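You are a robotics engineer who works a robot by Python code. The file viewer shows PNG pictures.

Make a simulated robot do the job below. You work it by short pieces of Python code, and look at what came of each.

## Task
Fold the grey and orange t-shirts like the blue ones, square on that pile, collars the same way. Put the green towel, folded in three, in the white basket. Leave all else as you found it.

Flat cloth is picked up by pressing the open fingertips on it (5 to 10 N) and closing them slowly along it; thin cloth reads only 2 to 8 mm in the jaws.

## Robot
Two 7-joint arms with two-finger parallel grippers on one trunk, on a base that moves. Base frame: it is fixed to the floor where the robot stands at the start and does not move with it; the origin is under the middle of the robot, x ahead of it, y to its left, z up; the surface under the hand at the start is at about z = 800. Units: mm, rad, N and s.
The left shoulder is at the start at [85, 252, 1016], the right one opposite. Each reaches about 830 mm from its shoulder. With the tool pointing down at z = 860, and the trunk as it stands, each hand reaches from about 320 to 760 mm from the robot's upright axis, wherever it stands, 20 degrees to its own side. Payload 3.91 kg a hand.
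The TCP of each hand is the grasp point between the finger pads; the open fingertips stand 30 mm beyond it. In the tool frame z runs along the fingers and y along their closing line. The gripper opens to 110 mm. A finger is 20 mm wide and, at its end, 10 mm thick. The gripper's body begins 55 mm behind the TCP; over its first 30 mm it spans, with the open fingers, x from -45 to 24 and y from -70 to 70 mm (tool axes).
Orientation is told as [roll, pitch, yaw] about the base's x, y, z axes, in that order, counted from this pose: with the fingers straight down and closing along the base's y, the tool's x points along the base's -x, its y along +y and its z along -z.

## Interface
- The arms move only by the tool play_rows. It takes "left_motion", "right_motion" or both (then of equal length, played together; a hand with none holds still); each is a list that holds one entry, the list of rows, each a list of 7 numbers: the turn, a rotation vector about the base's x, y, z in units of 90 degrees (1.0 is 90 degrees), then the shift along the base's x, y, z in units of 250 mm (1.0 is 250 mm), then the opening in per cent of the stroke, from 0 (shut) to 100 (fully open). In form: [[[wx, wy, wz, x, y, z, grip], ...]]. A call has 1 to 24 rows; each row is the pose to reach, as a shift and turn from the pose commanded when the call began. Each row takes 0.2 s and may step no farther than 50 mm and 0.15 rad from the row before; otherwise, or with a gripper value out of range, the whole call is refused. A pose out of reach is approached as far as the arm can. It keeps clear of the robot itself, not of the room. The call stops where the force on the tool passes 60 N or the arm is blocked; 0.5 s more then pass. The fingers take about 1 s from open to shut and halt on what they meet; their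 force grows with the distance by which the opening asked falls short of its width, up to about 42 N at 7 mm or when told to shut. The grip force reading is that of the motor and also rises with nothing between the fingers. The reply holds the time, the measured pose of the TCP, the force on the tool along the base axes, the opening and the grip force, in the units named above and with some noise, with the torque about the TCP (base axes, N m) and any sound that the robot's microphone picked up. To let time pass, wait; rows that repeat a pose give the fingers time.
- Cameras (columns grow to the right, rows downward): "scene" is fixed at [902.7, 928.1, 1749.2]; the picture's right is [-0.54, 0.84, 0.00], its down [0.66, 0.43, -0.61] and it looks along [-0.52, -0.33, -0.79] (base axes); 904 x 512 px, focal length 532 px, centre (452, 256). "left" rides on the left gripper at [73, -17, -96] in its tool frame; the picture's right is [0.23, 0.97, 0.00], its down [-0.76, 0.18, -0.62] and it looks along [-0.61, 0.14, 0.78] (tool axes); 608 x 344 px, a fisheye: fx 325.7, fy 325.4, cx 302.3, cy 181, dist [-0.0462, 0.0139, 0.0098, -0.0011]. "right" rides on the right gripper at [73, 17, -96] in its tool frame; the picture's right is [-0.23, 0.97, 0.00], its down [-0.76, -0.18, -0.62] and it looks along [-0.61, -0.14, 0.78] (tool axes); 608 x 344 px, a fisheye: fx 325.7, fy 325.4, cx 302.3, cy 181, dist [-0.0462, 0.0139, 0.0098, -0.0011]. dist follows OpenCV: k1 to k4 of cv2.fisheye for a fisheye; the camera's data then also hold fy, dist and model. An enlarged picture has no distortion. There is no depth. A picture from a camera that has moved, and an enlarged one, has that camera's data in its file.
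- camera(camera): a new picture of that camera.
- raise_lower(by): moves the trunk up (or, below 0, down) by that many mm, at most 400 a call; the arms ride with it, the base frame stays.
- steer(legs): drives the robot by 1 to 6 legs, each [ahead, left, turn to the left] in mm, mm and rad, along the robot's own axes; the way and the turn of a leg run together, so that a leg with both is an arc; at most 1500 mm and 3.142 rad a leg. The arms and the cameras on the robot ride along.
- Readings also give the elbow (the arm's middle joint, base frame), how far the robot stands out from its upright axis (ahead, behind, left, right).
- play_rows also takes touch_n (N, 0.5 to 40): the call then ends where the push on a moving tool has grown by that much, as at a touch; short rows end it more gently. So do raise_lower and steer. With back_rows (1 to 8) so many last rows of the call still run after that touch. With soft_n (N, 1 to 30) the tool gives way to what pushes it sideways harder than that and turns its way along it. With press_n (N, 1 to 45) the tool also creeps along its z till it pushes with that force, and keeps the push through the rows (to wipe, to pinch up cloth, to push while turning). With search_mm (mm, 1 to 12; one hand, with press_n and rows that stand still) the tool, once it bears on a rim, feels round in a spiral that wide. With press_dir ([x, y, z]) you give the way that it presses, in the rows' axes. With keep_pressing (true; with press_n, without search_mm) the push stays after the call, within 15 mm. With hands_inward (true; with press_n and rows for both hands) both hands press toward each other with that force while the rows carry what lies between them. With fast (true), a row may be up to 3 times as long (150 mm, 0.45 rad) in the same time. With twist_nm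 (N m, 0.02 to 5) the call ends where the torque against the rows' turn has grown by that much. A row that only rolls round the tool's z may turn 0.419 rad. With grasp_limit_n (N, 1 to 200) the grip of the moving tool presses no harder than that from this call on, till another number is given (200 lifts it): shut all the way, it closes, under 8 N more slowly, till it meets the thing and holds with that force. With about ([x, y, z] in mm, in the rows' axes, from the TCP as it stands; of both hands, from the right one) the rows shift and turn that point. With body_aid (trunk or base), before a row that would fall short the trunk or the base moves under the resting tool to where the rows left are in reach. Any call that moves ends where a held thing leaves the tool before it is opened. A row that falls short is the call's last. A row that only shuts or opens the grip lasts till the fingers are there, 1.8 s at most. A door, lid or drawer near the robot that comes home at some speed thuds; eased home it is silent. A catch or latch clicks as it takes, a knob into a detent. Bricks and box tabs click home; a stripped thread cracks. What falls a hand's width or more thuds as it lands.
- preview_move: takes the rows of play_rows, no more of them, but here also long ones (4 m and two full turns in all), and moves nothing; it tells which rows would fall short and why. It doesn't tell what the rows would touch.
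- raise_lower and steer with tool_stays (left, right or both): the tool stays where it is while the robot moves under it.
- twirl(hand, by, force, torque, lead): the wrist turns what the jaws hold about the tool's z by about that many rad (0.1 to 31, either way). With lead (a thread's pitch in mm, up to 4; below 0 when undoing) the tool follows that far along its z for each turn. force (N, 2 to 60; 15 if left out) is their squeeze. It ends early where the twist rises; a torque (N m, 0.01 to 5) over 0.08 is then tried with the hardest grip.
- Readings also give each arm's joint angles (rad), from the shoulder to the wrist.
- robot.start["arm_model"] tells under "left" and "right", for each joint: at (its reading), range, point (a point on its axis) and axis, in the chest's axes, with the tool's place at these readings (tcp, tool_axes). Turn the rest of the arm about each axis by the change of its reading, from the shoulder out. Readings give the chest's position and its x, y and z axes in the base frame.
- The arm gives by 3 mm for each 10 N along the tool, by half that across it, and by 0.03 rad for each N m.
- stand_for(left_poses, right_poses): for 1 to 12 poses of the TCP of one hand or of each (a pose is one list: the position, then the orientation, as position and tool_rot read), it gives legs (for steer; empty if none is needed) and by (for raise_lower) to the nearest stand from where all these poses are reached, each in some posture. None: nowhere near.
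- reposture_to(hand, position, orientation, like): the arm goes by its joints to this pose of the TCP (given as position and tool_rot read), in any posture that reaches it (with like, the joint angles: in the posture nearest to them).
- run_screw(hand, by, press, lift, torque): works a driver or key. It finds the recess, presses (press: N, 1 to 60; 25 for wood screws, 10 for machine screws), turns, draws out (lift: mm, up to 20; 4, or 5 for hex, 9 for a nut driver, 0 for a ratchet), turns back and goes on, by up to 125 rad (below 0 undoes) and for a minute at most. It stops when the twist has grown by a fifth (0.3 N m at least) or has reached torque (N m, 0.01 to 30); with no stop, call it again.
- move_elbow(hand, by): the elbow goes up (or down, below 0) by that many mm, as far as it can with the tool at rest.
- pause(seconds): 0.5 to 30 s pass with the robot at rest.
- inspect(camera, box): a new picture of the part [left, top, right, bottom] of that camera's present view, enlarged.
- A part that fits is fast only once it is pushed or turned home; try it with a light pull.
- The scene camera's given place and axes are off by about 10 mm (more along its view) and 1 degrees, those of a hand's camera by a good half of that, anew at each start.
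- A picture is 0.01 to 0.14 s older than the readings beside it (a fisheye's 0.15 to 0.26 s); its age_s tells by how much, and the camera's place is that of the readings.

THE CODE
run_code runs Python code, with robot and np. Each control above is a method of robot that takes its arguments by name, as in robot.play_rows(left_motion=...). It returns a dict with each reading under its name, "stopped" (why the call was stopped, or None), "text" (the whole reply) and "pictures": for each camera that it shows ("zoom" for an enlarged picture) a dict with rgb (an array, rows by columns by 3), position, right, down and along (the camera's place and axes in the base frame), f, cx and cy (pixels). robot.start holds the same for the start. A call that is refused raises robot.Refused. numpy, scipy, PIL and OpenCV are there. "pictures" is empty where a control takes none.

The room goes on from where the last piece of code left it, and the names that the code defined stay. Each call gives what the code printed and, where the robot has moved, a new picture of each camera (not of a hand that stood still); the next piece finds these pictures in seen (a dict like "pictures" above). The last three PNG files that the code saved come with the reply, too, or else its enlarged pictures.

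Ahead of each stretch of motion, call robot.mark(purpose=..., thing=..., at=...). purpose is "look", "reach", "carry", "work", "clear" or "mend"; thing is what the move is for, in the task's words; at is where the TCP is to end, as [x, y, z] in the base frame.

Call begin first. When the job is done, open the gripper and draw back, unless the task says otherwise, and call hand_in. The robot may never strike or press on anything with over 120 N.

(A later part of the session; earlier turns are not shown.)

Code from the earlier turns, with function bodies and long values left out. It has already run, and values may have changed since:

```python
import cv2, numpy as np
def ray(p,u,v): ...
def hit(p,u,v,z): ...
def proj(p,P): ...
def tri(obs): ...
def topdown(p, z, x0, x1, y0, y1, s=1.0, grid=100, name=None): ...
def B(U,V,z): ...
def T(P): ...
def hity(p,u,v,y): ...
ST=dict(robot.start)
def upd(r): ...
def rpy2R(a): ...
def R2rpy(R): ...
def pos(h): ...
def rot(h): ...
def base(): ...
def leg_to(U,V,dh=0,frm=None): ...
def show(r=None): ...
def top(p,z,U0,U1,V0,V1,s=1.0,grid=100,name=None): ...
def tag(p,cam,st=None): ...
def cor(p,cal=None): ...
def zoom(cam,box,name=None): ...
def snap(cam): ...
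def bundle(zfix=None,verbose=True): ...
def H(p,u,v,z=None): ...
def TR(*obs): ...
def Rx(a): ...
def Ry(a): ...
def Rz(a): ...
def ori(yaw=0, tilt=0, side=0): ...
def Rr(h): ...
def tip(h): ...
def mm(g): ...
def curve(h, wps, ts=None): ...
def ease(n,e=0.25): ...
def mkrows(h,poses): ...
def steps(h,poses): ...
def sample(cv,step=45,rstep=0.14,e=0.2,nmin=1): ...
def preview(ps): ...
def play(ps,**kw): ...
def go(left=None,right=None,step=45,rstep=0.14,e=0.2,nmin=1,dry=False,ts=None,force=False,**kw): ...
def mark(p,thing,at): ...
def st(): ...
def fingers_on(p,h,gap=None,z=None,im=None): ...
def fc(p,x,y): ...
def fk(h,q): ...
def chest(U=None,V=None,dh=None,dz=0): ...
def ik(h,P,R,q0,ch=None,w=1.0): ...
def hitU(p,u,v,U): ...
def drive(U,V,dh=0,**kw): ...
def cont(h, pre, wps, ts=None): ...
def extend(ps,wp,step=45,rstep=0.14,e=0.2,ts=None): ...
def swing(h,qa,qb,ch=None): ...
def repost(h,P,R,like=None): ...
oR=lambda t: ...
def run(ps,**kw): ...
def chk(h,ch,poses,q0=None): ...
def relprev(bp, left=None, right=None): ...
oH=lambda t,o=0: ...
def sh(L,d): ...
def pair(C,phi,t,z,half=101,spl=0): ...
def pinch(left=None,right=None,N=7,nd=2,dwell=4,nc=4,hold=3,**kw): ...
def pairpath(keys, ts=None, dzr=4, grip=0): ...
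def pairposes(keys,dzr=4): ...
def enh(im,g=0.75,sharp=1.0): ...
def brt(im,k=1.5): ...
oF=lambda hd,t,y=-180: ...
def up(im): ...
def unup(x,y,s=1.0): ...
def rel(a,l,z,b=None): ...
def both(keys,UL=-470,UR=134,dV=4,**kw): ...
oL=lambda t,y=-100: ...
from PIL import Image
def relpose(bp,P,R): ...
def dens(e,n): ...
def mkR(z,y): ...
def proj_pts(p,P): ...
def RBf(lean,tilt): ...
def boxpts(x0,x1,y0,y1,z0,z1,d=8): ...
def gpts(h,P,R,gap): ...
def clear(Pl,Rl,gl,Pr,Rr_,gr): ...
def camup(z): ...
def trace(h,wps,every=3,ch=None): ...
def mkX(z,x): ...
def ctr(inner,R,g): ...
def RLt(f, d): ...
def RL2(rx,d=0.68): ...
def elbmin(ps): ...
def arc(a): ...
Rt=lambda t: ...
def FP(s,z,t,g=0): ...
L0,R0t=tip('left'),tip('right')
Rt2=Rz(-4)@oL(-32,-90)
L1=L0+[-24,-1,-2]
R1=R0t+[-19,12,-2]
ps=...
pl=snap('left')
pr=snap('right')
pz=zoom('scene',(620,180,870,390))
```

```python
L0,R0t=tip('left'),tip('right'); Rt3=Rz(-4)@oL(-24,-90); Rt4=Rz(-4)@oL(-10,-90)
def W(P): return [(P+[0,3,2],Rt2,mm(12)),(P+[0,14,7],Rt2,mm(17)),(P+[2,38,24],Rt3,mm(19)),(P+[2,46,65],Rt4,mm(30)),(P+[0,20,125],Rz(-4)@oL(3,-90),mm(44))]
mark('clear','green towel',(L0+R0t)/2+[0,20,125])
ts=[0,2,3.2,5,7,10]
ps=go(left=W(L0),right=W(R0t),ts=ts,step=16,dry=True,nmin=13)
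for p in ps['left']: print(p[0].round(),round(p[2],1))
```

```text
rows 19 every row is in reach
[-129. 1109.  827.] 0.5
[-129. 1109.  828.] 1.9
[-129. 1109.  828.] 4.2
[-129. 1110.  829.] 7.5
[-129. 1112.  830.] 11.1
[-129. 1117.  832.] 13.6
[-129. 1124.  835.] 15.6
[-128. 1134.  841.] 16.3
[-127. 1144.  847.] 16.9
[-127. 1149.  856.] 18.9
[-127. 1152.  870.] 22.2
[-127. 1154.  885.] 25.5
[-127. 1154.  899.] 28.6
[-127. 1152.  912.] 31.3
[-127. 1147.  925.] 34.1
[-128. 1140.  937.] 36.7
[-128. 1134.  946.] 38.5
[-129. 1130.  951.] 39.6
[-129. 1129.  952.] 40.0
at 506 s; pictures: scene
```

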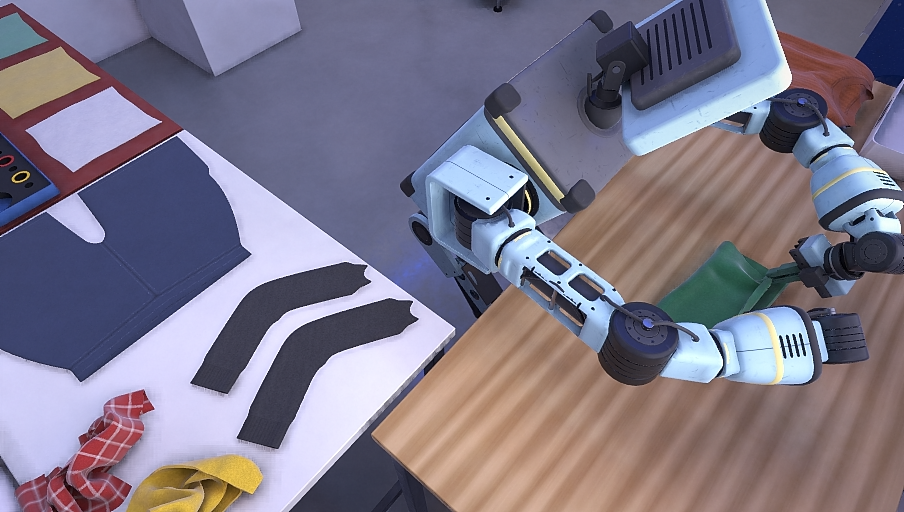

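```python
for h in ps: ps[h]=[(ps[h][0][0],ps[h][0][1],mm(13))]+[(p,R,max(g,mm(13))) for p,R,g in ps[h][4:]]
run(ps); st()
pl=snap('left'); pr=snap('right')
Image.fromarray(np.vstack([pl['rgb'],pr['rgb']])).resize((1216,1376),Image.LANCZOS).save('hands.png')
zoom('scene',(620,180,870,390),'z.png')
```

```text
NOTE ["left joints allow a turn about the tool's z of: [2.443, -3.84]", "right joints allow a turn about the tool's z of: [3.491, -2.618]", 'stops so far: 1']
left tip [-130.2 1128.3  952.9] z [0.01, 0.05, -1.0] y [0.06, 1.0, 0.05] F [-0.1 -0.   0.3] gap 43.6 gf 0.0 q [2.58, 0.52, -1.73, 1.56, 1.89, -1.59, -0.61] elb [-378.  933. 1146.]
right tip [  98.7 1114.6  956. ] z [0.01, 0.05, -1.0] y [0.07, 1.0, 0.05] F [1.1 0.  0.1] gap 43.2 gf 0.3 q [2.5, 0.4, -1.59, 1.54, -1.31, 1.67, -0.34] elb [ 366.  958. 1131.]
base [ 14.1 573.8   0.3] chest [  13.8  638.2 1039. ] t 510.1 trunk [-287.0, 227.0]
at 510 s; pictures: scene, right, left, hands.png, z.png
```

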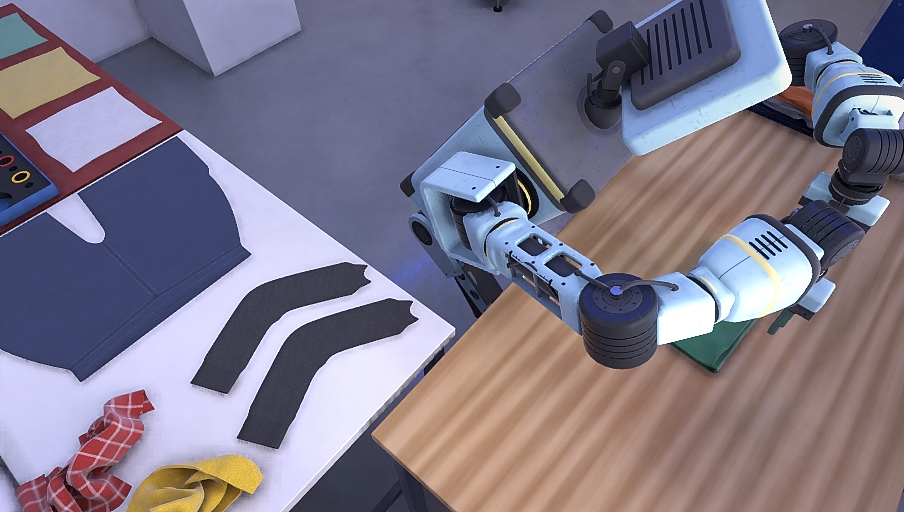

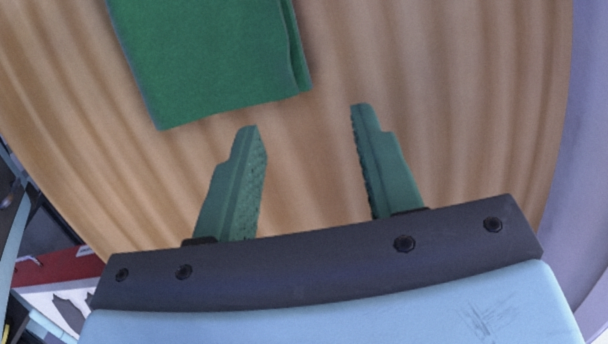

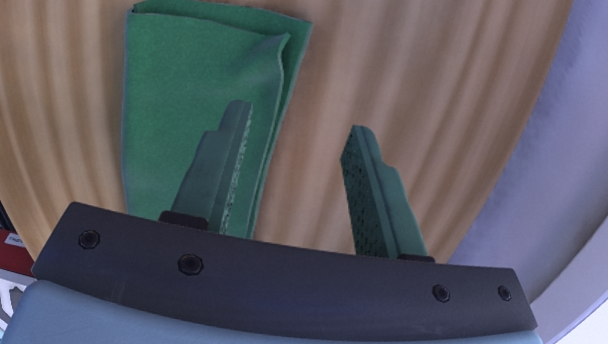

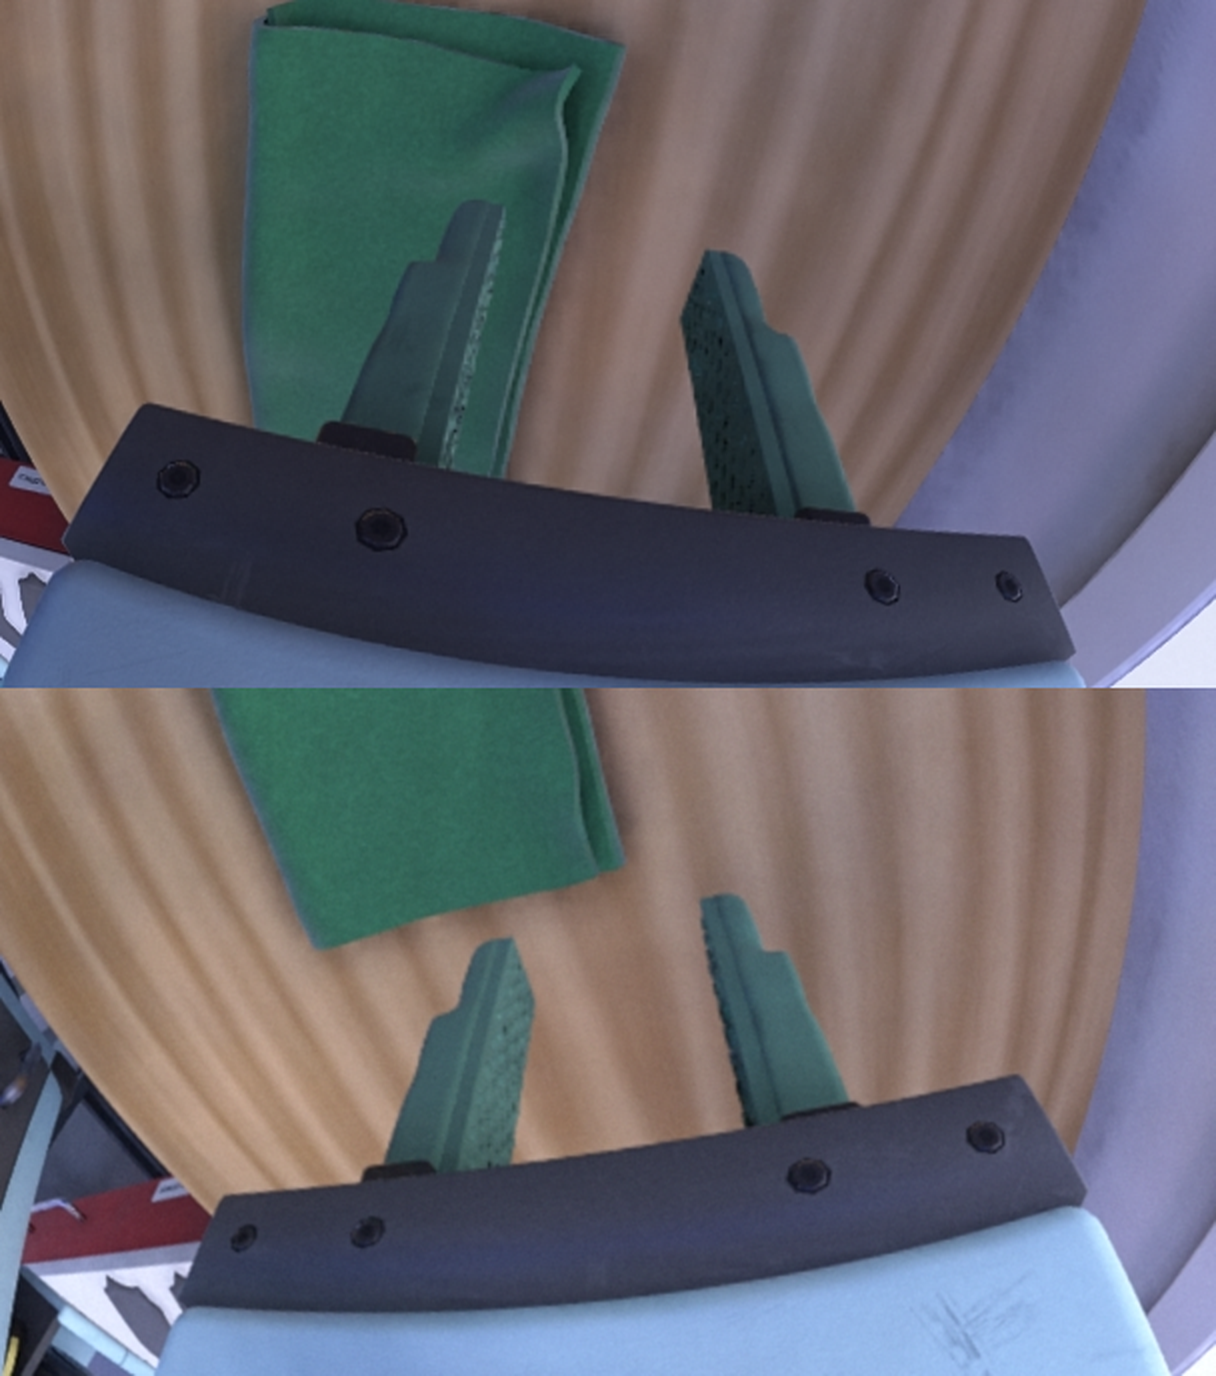

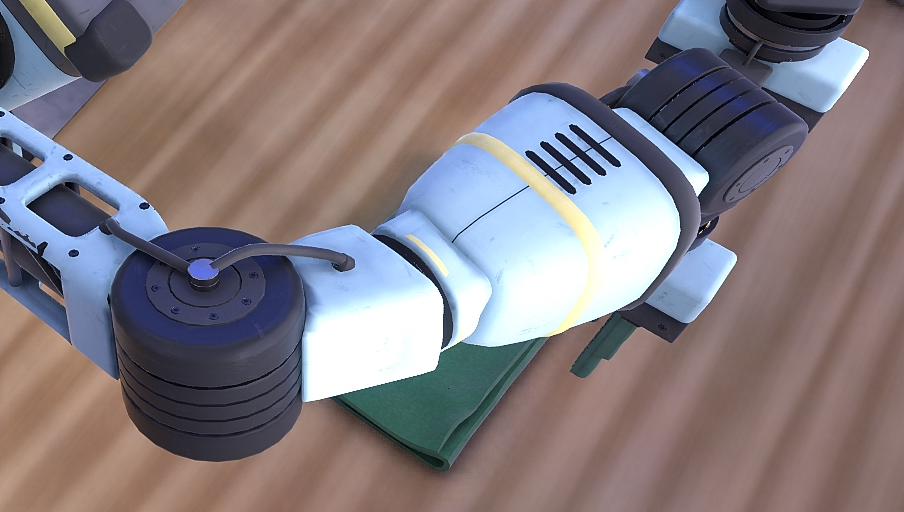

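```python
top(cor(pl),815,-220,100,920,1200,2.4,50,'tl.png'); top(cor(pr),815,-60,200,900,1170,2.4,50,'tr.png')
pl_a,pr_a=pl,pr
zoom('left',(100,0,340,150),'zl.png')
for nm,(u,v) in dict(nearL=(256,20),farL=(623,47),end=(578,68),nearmid=(243,320)).items(): print(nm,H(pl,u/2,v/2,815).round())
for nm,(u,v) in dict(nearR=(318,948-688),farR=(624,863-688),e=(596,876-688),n2=(212,0)).items(): print(nm,H(pr,u/2,v/2,815).round())
```

```text
nearL [-155.  988.  815.]
farL [-153. 1142.  815.]
end [-141. 1126.  815.]
nearmid [  4. 966. 815.]
nearR [124. 958. 815.]
farR [ 134. 1115.  815.]
e [ 136. 1102.  815.]
n2 [-19. 970. 815.]
at 510 s; pictures: tl.png, tr.png, zl.png
```

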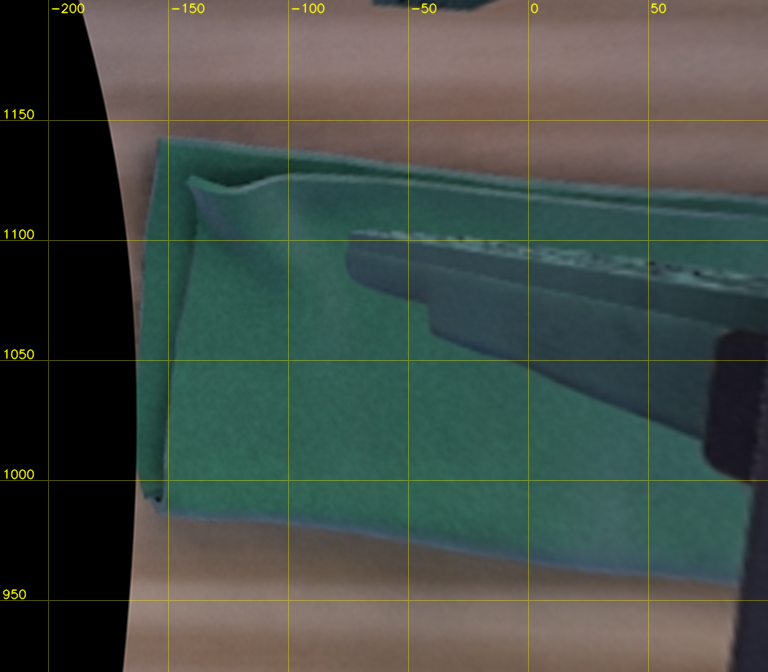

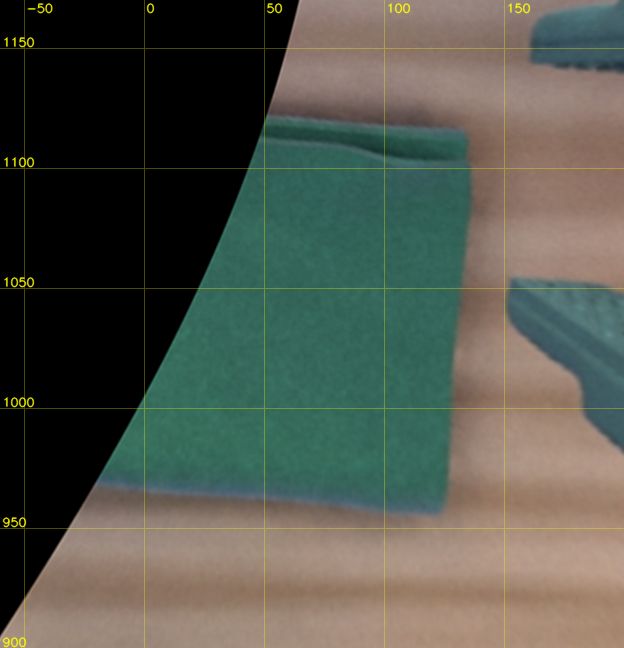

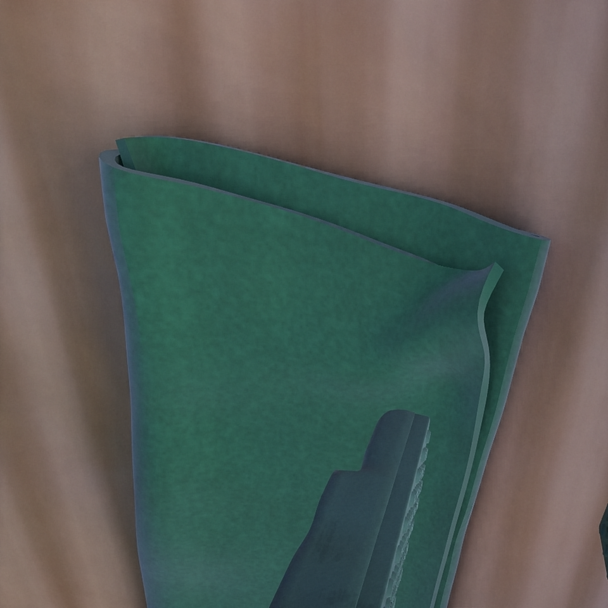

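```python
Rg=Rz(-6)@oL(22,-90); axg=Rz(-6)@np.array([0,1.,0])
GL=np.array([-123,984.6,808])+axg*17; GR=np.array([92,961.4,812])+axg*17
for bp in((5,490,0.3),(5,470,0.3),(5,510,0.3)):
    print(bp,relprev(bp,[(GL+[0,0,45],Rg),(GL,Rg),(GL+[0,70,170],Rz(-3)@oL(8,-90))],[(GR+[0,0,45],Rg),(GR,Rg),(GR+[0,70,170],Rz(-3)@oL(8,-90))]))
print(ST['stands out'])
for bv in(520,560,590):
    L=[((-922,1320,1075),oL(15,-90)),((-922,1325,960),oL(15,-90)),((-922,1270,880),oL(15,-90)),((-922,1210,830),oL(12,-90))]
    R_=[((p[0]+216,p[1],p[2]+4),R) for p,R in L]
    print(bv,relprev((-814,bv,0),L,R_))
```

```text
(5, 490, 0.3) every row is in reach
(5, 470, 0.3) every row is in reach
(5, 510, 0.3) every row is in reach
[610.0, 320.0, 460.0, 420.0]
520 left hand would fall short: row 1, 2, 3 (row 1: the arm is stretched; short by 98.0 mm and 0.07 rad; another posture of the arm reaches the last pose; with body_aid the robot looks for a place from which the rows are in reach)
right hand would fall short: row 1, 2, 3 (row 1: the arm is stretched; short by 105.0 mm and 0.07 rad; another posture of the arm reaches the last pose; with body_aid the robot looks for a place from which the rows are in reach)
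560 left hand would fall short: row 1, 2 (row 1: the arm is stretched; short by 57.0 mm and 0.052 rad; another posture of the arm reaches the last pose; with body_aid the robot looks for a place from which the rows are in reach)
right hand would fall short: row 1, 2 (row 1: the arm is stretched; short by 61.0 mm and 0.052 rad; another posture of the arm reaches the last pose; with body_aid the robot looks for a place from which the rows are in reach)
590 left hand would fall short: row 1, 2 (row 1: the arm is stretched; short by 25.0 mm and 0.017 rad; another posture of the arm reaches the last pose; with body_aid the robot looks for a place from which the rows are in reach)
right hand would fall short: row 1, 2 (row 1: the arm is stretched; short by 28.0 mm and 0.017 rad; another posture of the arm reaches the last pose; with body_aid the robot looks for a place from which the rows are in reach)
at 510 s; pictures: scene
```

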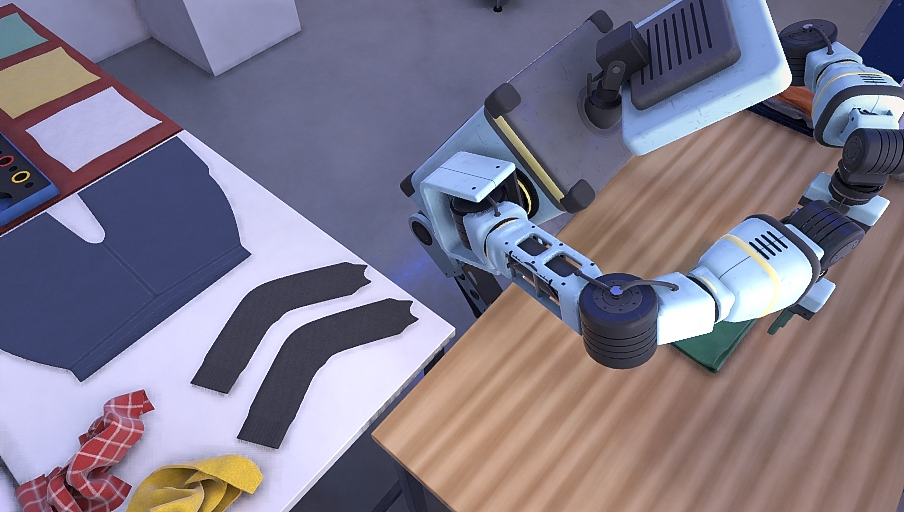

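```python
for bv in(550,575,595):
  for t1,t2,t3,t4 in((30,30,24,12),(40,38,28,12)):
    L=[((-922,1300,1075),oL(t1,-90)),((-922,1330,965),oL(t2,-90)),((-922,1280,885),oL(t3,-90)),((-922,1215,830),oL(t4,-90))]
    R_=[((p[0]+216,p[1],p[2]+4),R) for p,R in L]
    print(bv,t1,relprev((-814,bv,0),L,R_)[:200])
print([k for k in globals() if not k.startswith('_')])
```

```text
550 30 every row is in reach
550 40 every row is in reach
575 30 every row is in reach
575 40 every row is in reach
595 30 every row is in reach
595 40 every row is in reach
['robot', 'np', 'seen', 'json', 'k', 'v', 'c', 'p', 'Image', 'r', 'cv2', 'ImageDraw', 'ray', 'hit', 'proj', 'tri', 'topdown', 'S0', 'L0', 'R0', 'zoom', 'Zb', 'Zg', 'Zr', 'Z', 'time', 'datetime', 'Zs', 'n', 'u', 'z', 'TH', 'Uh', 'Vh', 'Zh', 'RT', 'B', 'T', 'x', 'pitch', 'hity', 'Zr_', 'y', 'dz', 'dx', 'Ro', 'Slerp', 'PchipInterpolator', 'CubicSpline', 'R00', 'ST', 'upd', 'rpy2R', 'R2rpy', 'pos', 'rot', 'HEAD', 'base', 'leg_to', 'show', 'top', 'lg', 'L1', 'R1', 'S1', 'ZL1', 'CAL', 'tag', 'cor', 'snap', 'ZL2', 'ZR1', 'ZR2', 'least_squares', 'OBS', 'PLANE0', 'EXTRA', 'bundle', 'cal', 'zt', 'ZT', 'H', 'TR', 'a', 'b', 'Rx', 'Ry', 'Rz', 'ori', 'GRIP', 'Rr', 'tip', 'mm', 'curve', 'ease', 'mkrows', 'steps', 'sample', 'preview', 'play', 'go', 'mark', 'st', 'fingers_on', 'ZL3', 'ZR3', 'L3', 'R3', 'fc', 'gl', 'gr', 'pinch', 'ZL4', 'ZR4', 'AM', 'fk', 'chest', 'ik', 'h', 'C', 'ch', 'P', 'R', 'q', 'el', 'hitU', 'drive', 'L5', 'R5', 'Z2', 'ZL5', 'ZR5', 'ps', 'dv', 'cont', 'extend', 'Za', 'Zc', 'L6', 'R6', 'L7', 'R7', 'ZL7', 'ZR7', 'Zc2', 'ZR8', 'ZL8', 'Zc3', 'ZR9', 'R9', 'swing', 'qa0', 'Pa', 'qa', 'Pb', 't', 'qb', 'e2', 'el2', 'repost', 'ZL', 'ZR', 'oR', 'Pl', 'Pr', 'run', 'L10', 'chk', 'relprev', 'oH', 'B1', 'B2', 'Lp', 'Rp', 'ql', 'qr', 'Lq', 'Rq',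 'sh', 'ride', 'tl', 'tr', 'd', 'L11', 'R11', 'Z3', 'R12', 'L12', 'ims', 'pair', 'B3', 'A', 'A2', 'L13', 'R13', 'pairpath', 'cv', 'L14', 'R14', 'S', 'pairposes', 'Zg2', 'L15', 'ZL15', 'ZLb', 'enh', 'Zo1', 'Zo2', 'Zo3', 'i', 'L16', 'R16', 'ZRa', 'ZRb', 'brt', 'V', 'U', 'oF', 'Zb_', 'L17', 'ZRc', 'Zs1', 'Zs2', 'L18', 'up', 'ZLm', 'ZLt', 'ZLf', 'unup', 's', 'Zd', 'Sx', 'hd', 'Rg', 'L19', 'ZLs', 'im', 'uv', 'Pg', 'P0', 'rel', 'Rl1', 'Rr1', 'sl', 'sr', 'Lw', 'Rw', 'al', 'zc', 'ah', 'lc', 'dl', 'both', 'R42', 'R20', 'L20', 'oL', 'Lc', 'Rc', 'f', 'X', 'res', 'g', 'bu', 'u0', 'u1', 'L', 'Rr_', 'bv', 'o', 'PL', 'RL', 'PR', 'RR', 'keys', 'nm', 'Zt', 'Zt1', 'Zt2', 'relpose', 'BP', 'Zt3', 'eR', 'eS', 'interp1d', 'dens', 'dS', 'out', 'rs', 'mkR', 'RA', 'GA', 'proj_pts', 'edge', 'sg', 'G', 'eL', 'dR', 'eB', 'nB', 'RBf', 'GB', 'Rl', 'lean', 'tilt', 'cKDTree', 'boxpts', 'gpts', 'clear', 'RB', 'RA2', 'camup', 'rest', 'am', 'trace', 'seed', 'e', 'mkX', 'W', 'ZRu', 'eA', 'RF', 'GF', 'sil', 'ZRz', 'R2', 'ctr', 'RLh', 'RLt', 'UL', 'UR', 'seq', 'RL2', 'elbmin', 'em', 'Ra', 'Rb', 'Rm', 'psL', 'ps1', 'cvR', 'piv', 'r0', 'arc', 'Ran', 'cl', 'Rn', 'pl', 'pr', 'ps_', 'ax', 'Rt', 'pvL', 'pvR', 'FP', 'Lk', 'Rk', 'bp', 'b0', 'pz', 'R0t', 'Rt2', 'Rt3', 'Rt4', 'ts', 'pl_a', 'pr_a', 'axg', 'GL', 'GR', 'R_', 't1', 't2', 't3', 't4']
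at 510 s; pictures: scene
```

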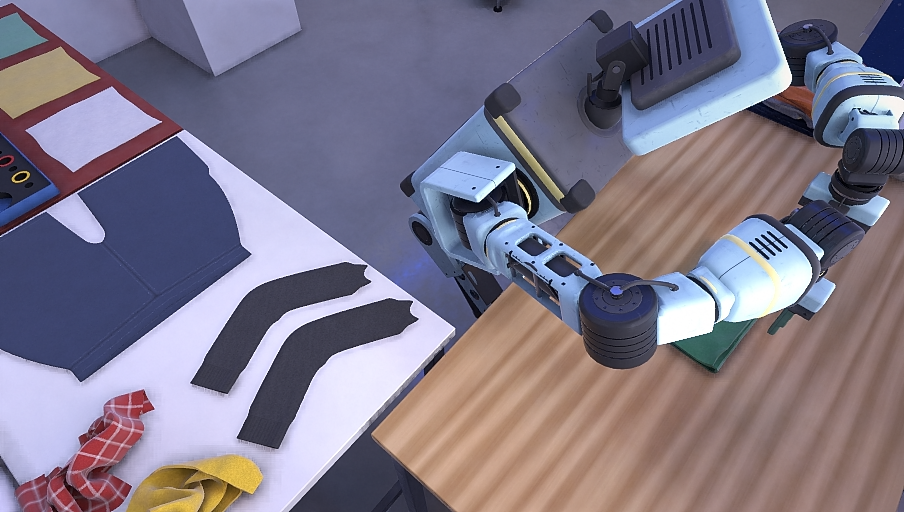

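```python
mark('reach','green towel',(GL+GR)/2)
drive(8,500,0.3)
up_=-Rg[:,2]
ps=go(left=[(GL+[0,2,88],Rz(-5)@oL(15,-90),mm(44)),(GL+[0,-3,38],Rg,mm(44))],right=[(GR+[0,2,88],Rz(-5)@oL(15,-90),mm(44)),(GR+[0,-3,38],Rg,mm(44))],step=28,dry=True)
print(elbmin(ps))
assert min(elbmin(ps).values())>930
run(ps); st()
pl=snap('left'); pr=snap('right')
Image.fromarray(np.vstack([pl['rgb'],pr['rgb']])).resize((1216,1376),Image.LANCZOS).save('hands.png')
top(cor(pl),812,-220,40,920,1180,2.4,50,'tl.png'); top(cor(pr),812,-60,200,900,1160,2.4,50,'tr.png')
```

```text
NOTE ['stops so far: 1']
rows 7 every row is in reach
{'left': 1109, 'right': 1100}
NOTE ["left joints allow a turn about the tool's z of: [2.793, -3.142]", "right joints allow a turn about the tool's z of: [2.967, -3.142]", 'stops so far: 1']
left tip [-120.7  998.4  846.3] z [0.04, 0.37, -0.93] y [0.1, 0.92, 0.37] F [-0.1  0.6  0.6] gap 43.6 gf 0.1 q [2.49, 0.66, -1.86, 2.15, 1.36, -1.28, -0.15] elb [-425.  848. 1109.]
right tip [ 93.1 975.2 849.8] z [0.04, 0.37, -0.93] y [0.09, 0.92, 0.37] F [ 0.9 -0.1  0.2] gap 43.2 gf 0.1 q [2.44, 0.49, -1.76, 2.14, -1.78, 1.46, 0.21] elb [ 389.  881. 1104.]
base [  6.2 499.1   0.4] chest [   8.3  564.  1038.4] t 513.4 trunk [-288.0, 226.0]
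at 513 s; pictures: scene, right, left, hands.png, tl.png, tr.png
```

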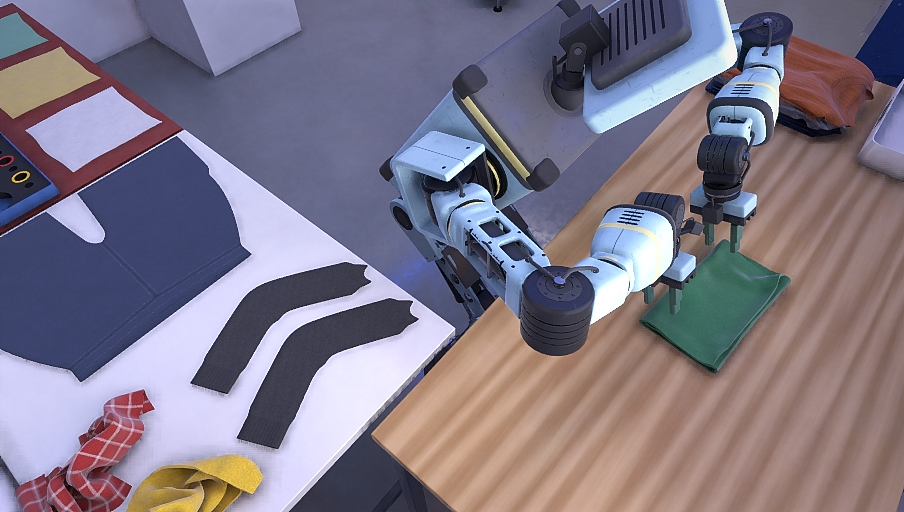

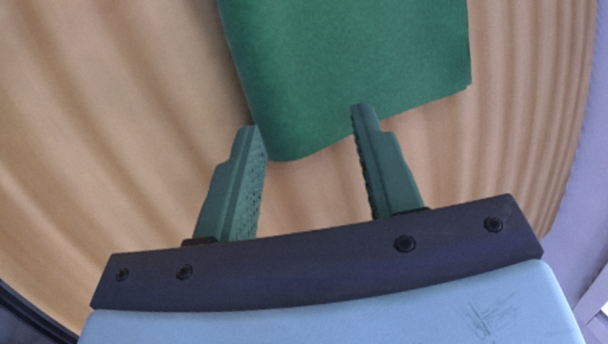

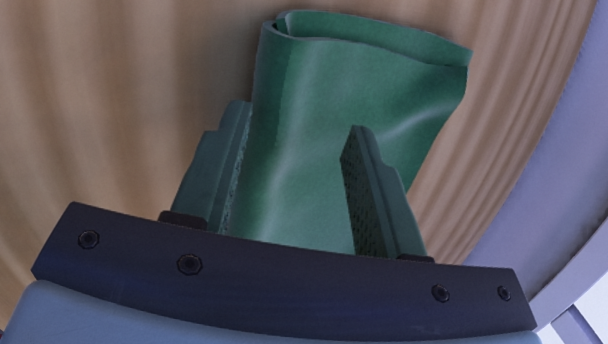

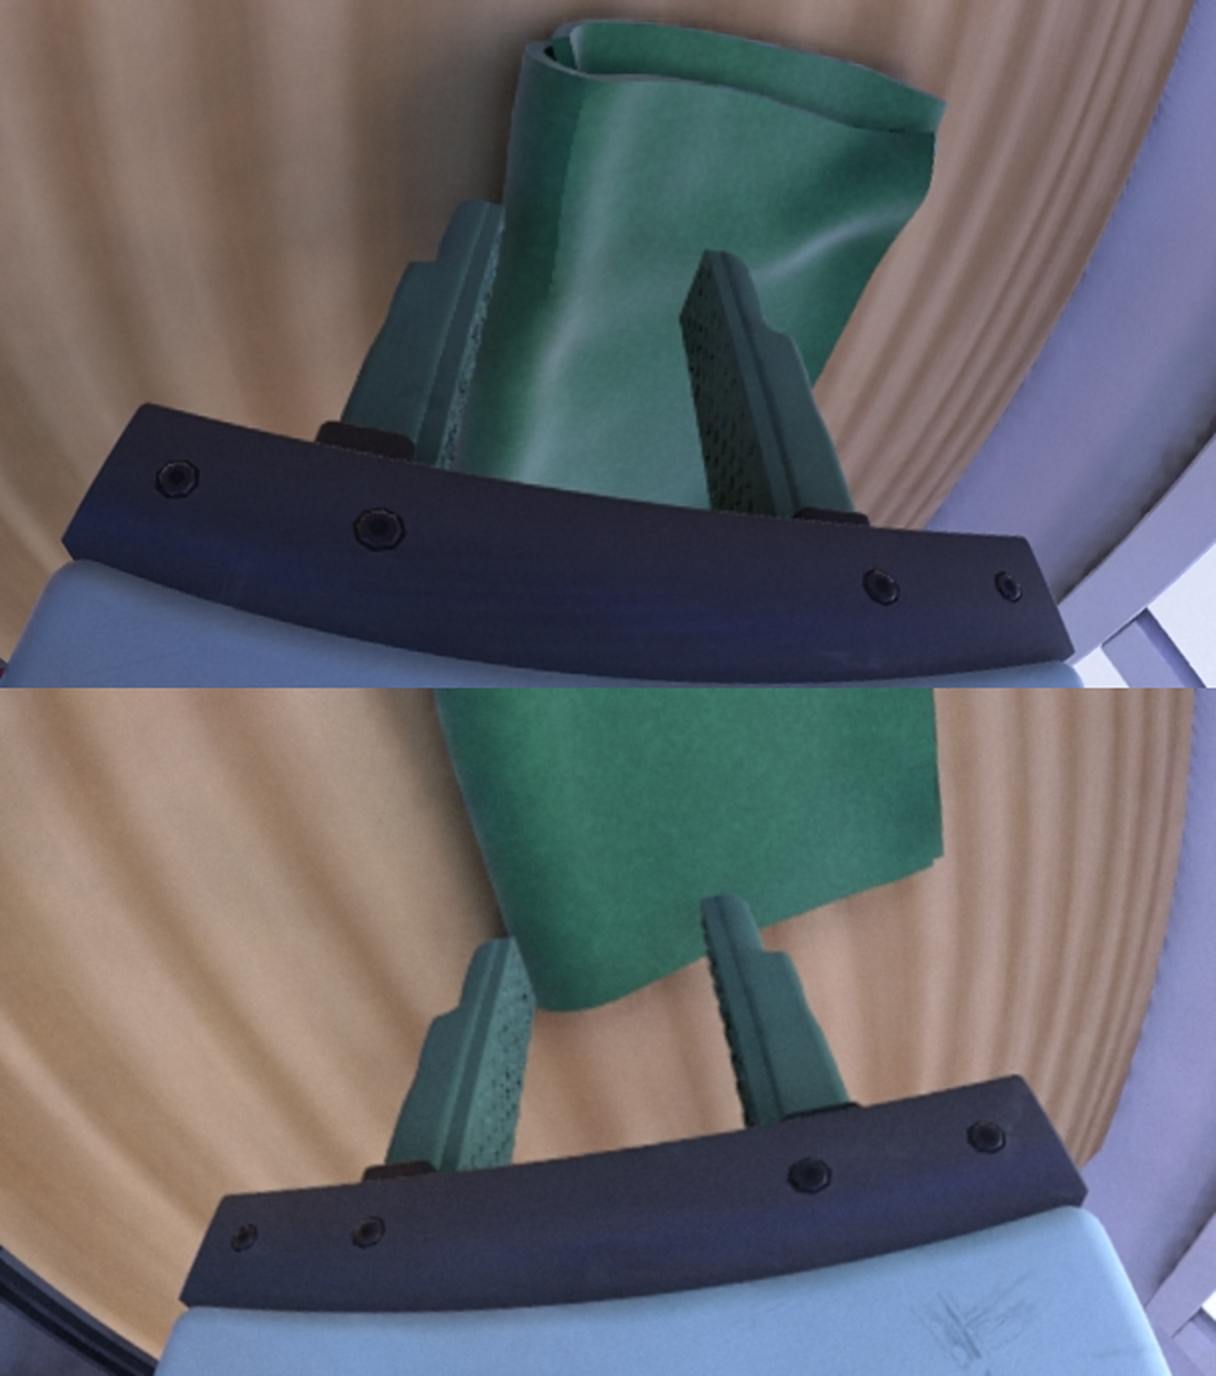

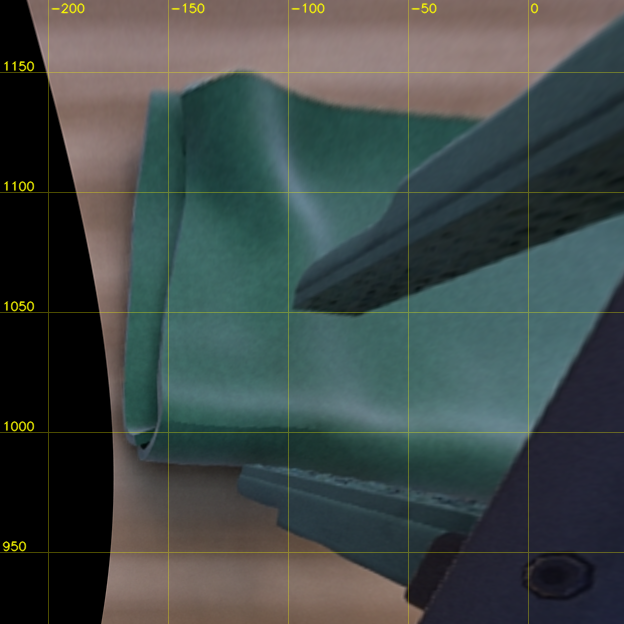

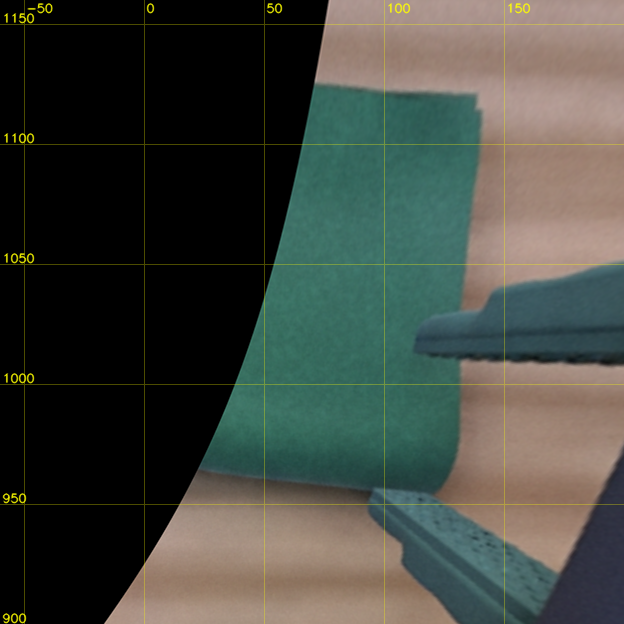

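```python
mark('reach','green towel',(-14,987,811))
r=pinch(left=dict(at=(-121,1001,809),shift=(0,0,-5),lead=1,last=20),right=dict(at=(93,973,813),shift=(0,0,-5),lead=1,last=20),N=6,nd=3)
st()
pl=snap('left'); pr=snap('right')
Image.fromarray(np.vstack([pl['rgb'],pr['rgb']])).resize((1216,1376),Image.LANCZOS).save('hands.png')
zoom('scene',(610,190,830,390),'z.png')
```

```text
NOTE ["left joints allow a turn about the tool's z of: [2.967, -3.491]", "right joints allow a turn about the tool's z of: [2.967, -3.316]", 'stops so far: 1']
left tip [-120.2 1002.1  806.2] z [0.04, 0.38, -0.92] y [0.1, 0.92, 0.38] F [1.6 0.6 9.1] gap 8.6 gf 41.6 q [2.4, 0.65, -1.9, 2.14, 1.23, -1.25, -0.11] elb [-423.  856. 1084.]
right tip [ 93.7 974.1 812.8] z [0.04, 0.38, -0.92] y [0.1, 0.92, 0.39] F [ 0.9  1.8 11.9] gap 7.6 gf 39.5 q [2.37, 0.48, -1.81, 2.16, -1.9, 1.44, 0.26] elb [ 386.  886. 1080.]
base [  6.2 499.1   0.4] chest [   8.4  563.1 1038.5] t 517.5 trunk [-288.0, 226.0]
at 517 s; pictures: scene, right, left, hands.png, z.png
```

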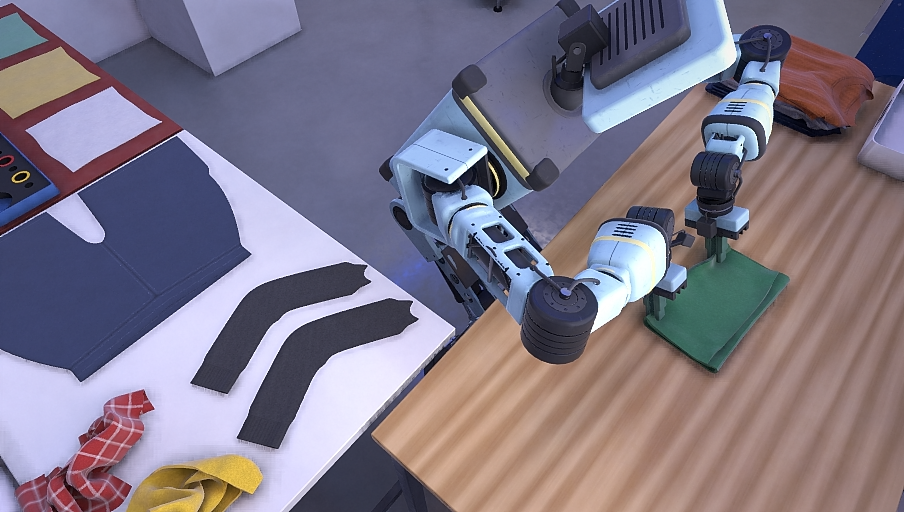

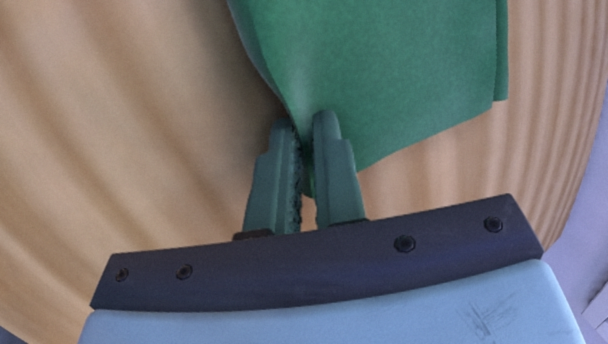

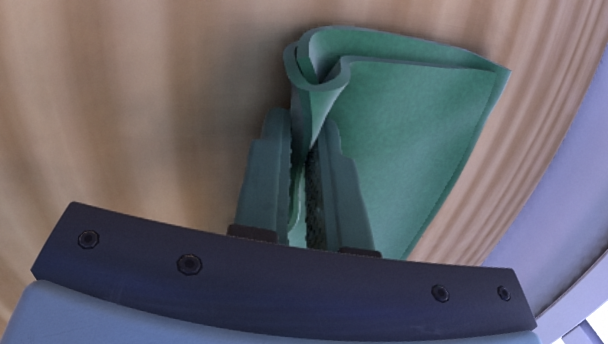

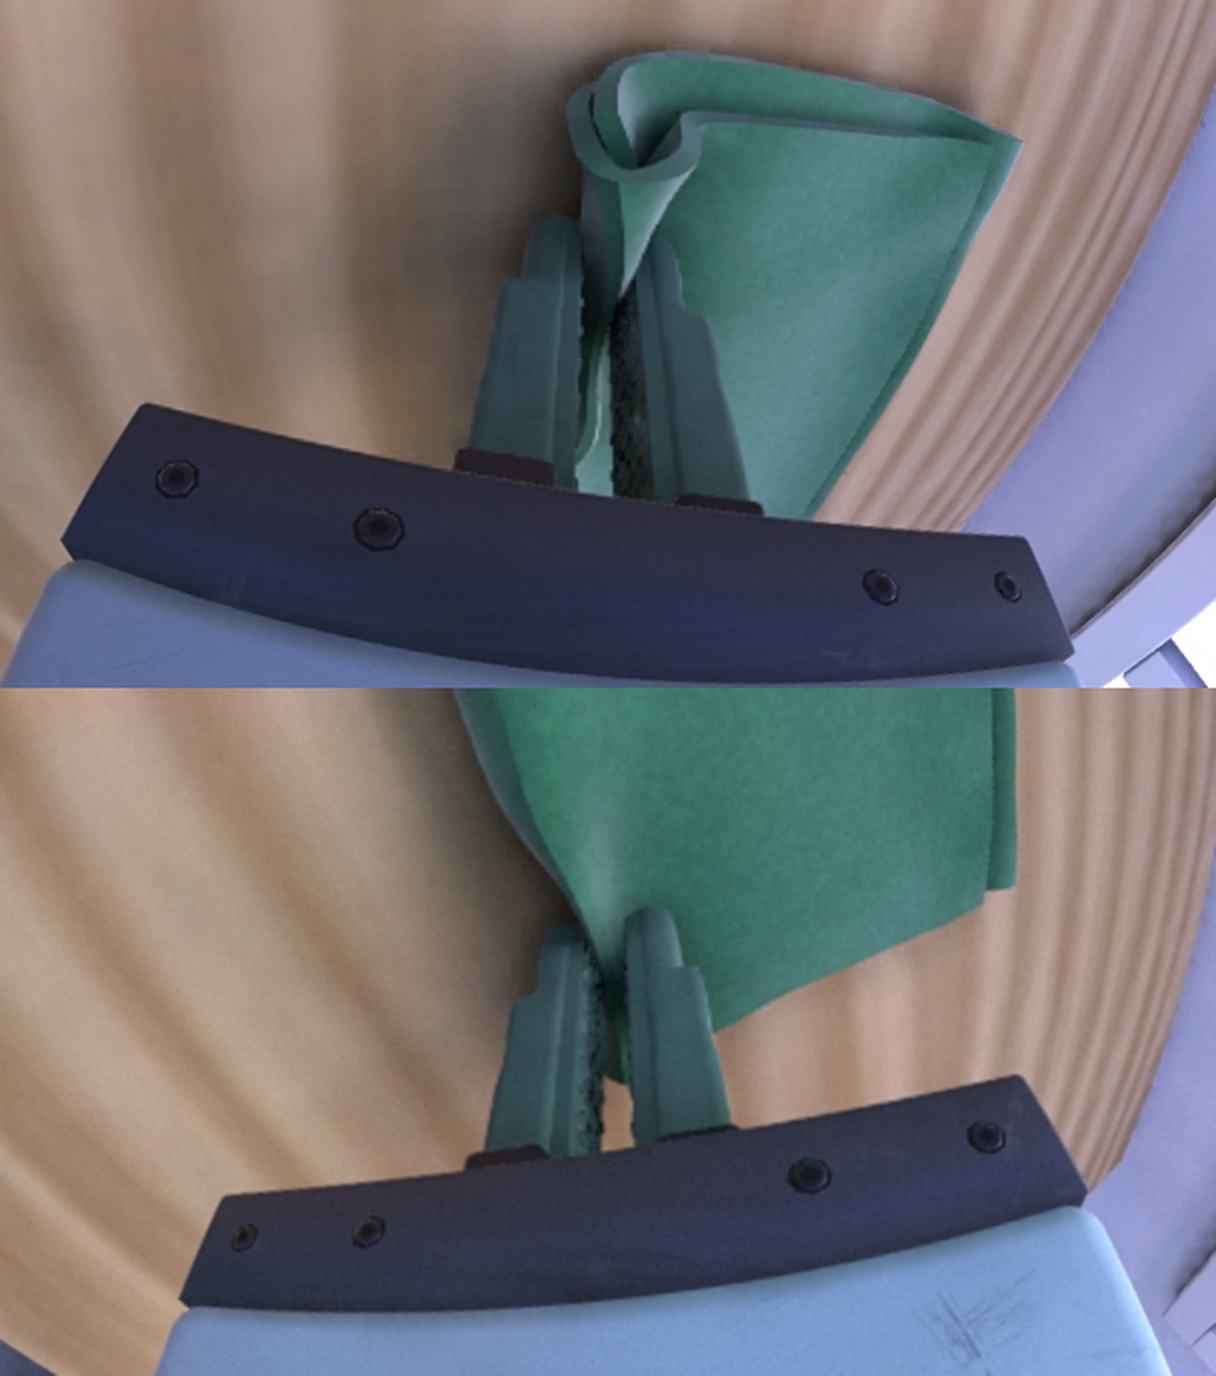

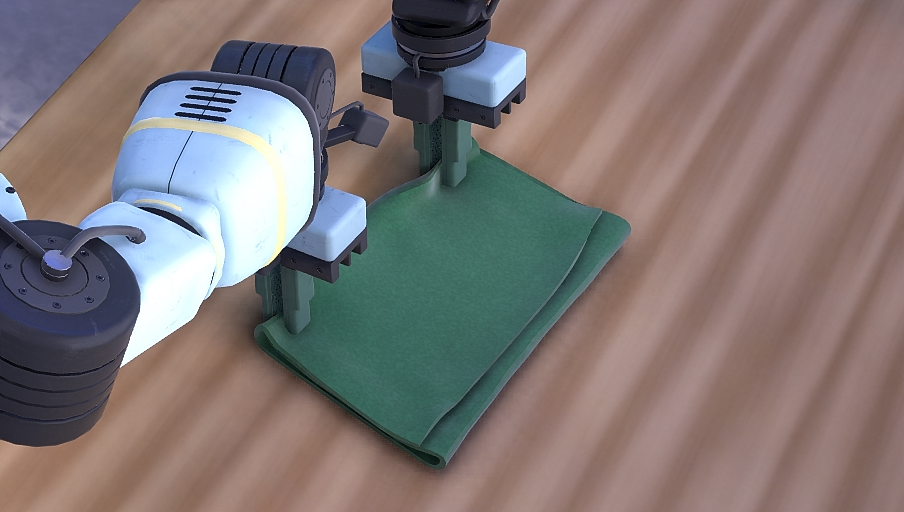

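```python
L0,R0t=tip('left'),tip('right')
mark('carry','green towel',(-814,1215,830))
d1=axg*5+[0,0,30]; d2=axg*22+[0,0,75]
go(left=[(L0+d1,Rg,0),(L0+d2,Rg,0)],right=[(R0t+d1+[0,0,-2],Rg,0),(R0t+d2+[0,0,-2],Rg,0)],step=16)
st()
pl=snap('left'); pr=snap('right')
Image.fromarray(np.vstack([pl['rgb'],pr['rgb']])).resize((1216,1376),Image.LANCZOS).save('hands.png')
zoom('scene',(610,190,830,390),'z.png')
```

```text
NOTE ["left joints allow a turn about the tool's z of: [2.618, -3.316]", "right joints allow a turn about the tool's z of: [2.967, -2.967]", 'stops so far: 1']
left tip [-118.5 1024.1  877. ] z [0.04, 0.37, -0.93] y [0.1, 0.92, 0.37] F [0.  0.5 0.2] gap 7.6 gf 38.4 q [2.52, 0.63, -1.8, 2.04, 1.44, -1.32, -0.25] elb [-418.  850. 1118.]
right tip [ 95.3 995.2 880.3] z [0.04, 0.36, -0.93] y [0.1, 0.93, 0.36] F [ 0.6 -0.  -0.2] gap 6.8 gf 35.7 q [2.46, 0.5, -1.7, 2.06, -1.71, 1.5, 0.1] elb [ 393.  877. 1111.]
base [  6.2 499.1   0.4] chest [   8.2  563.9 1039. ] t 519.2 trunk [-288.0, 226.0]
at 519 s; pictures: scene, right, left, hands.png, z.png
```

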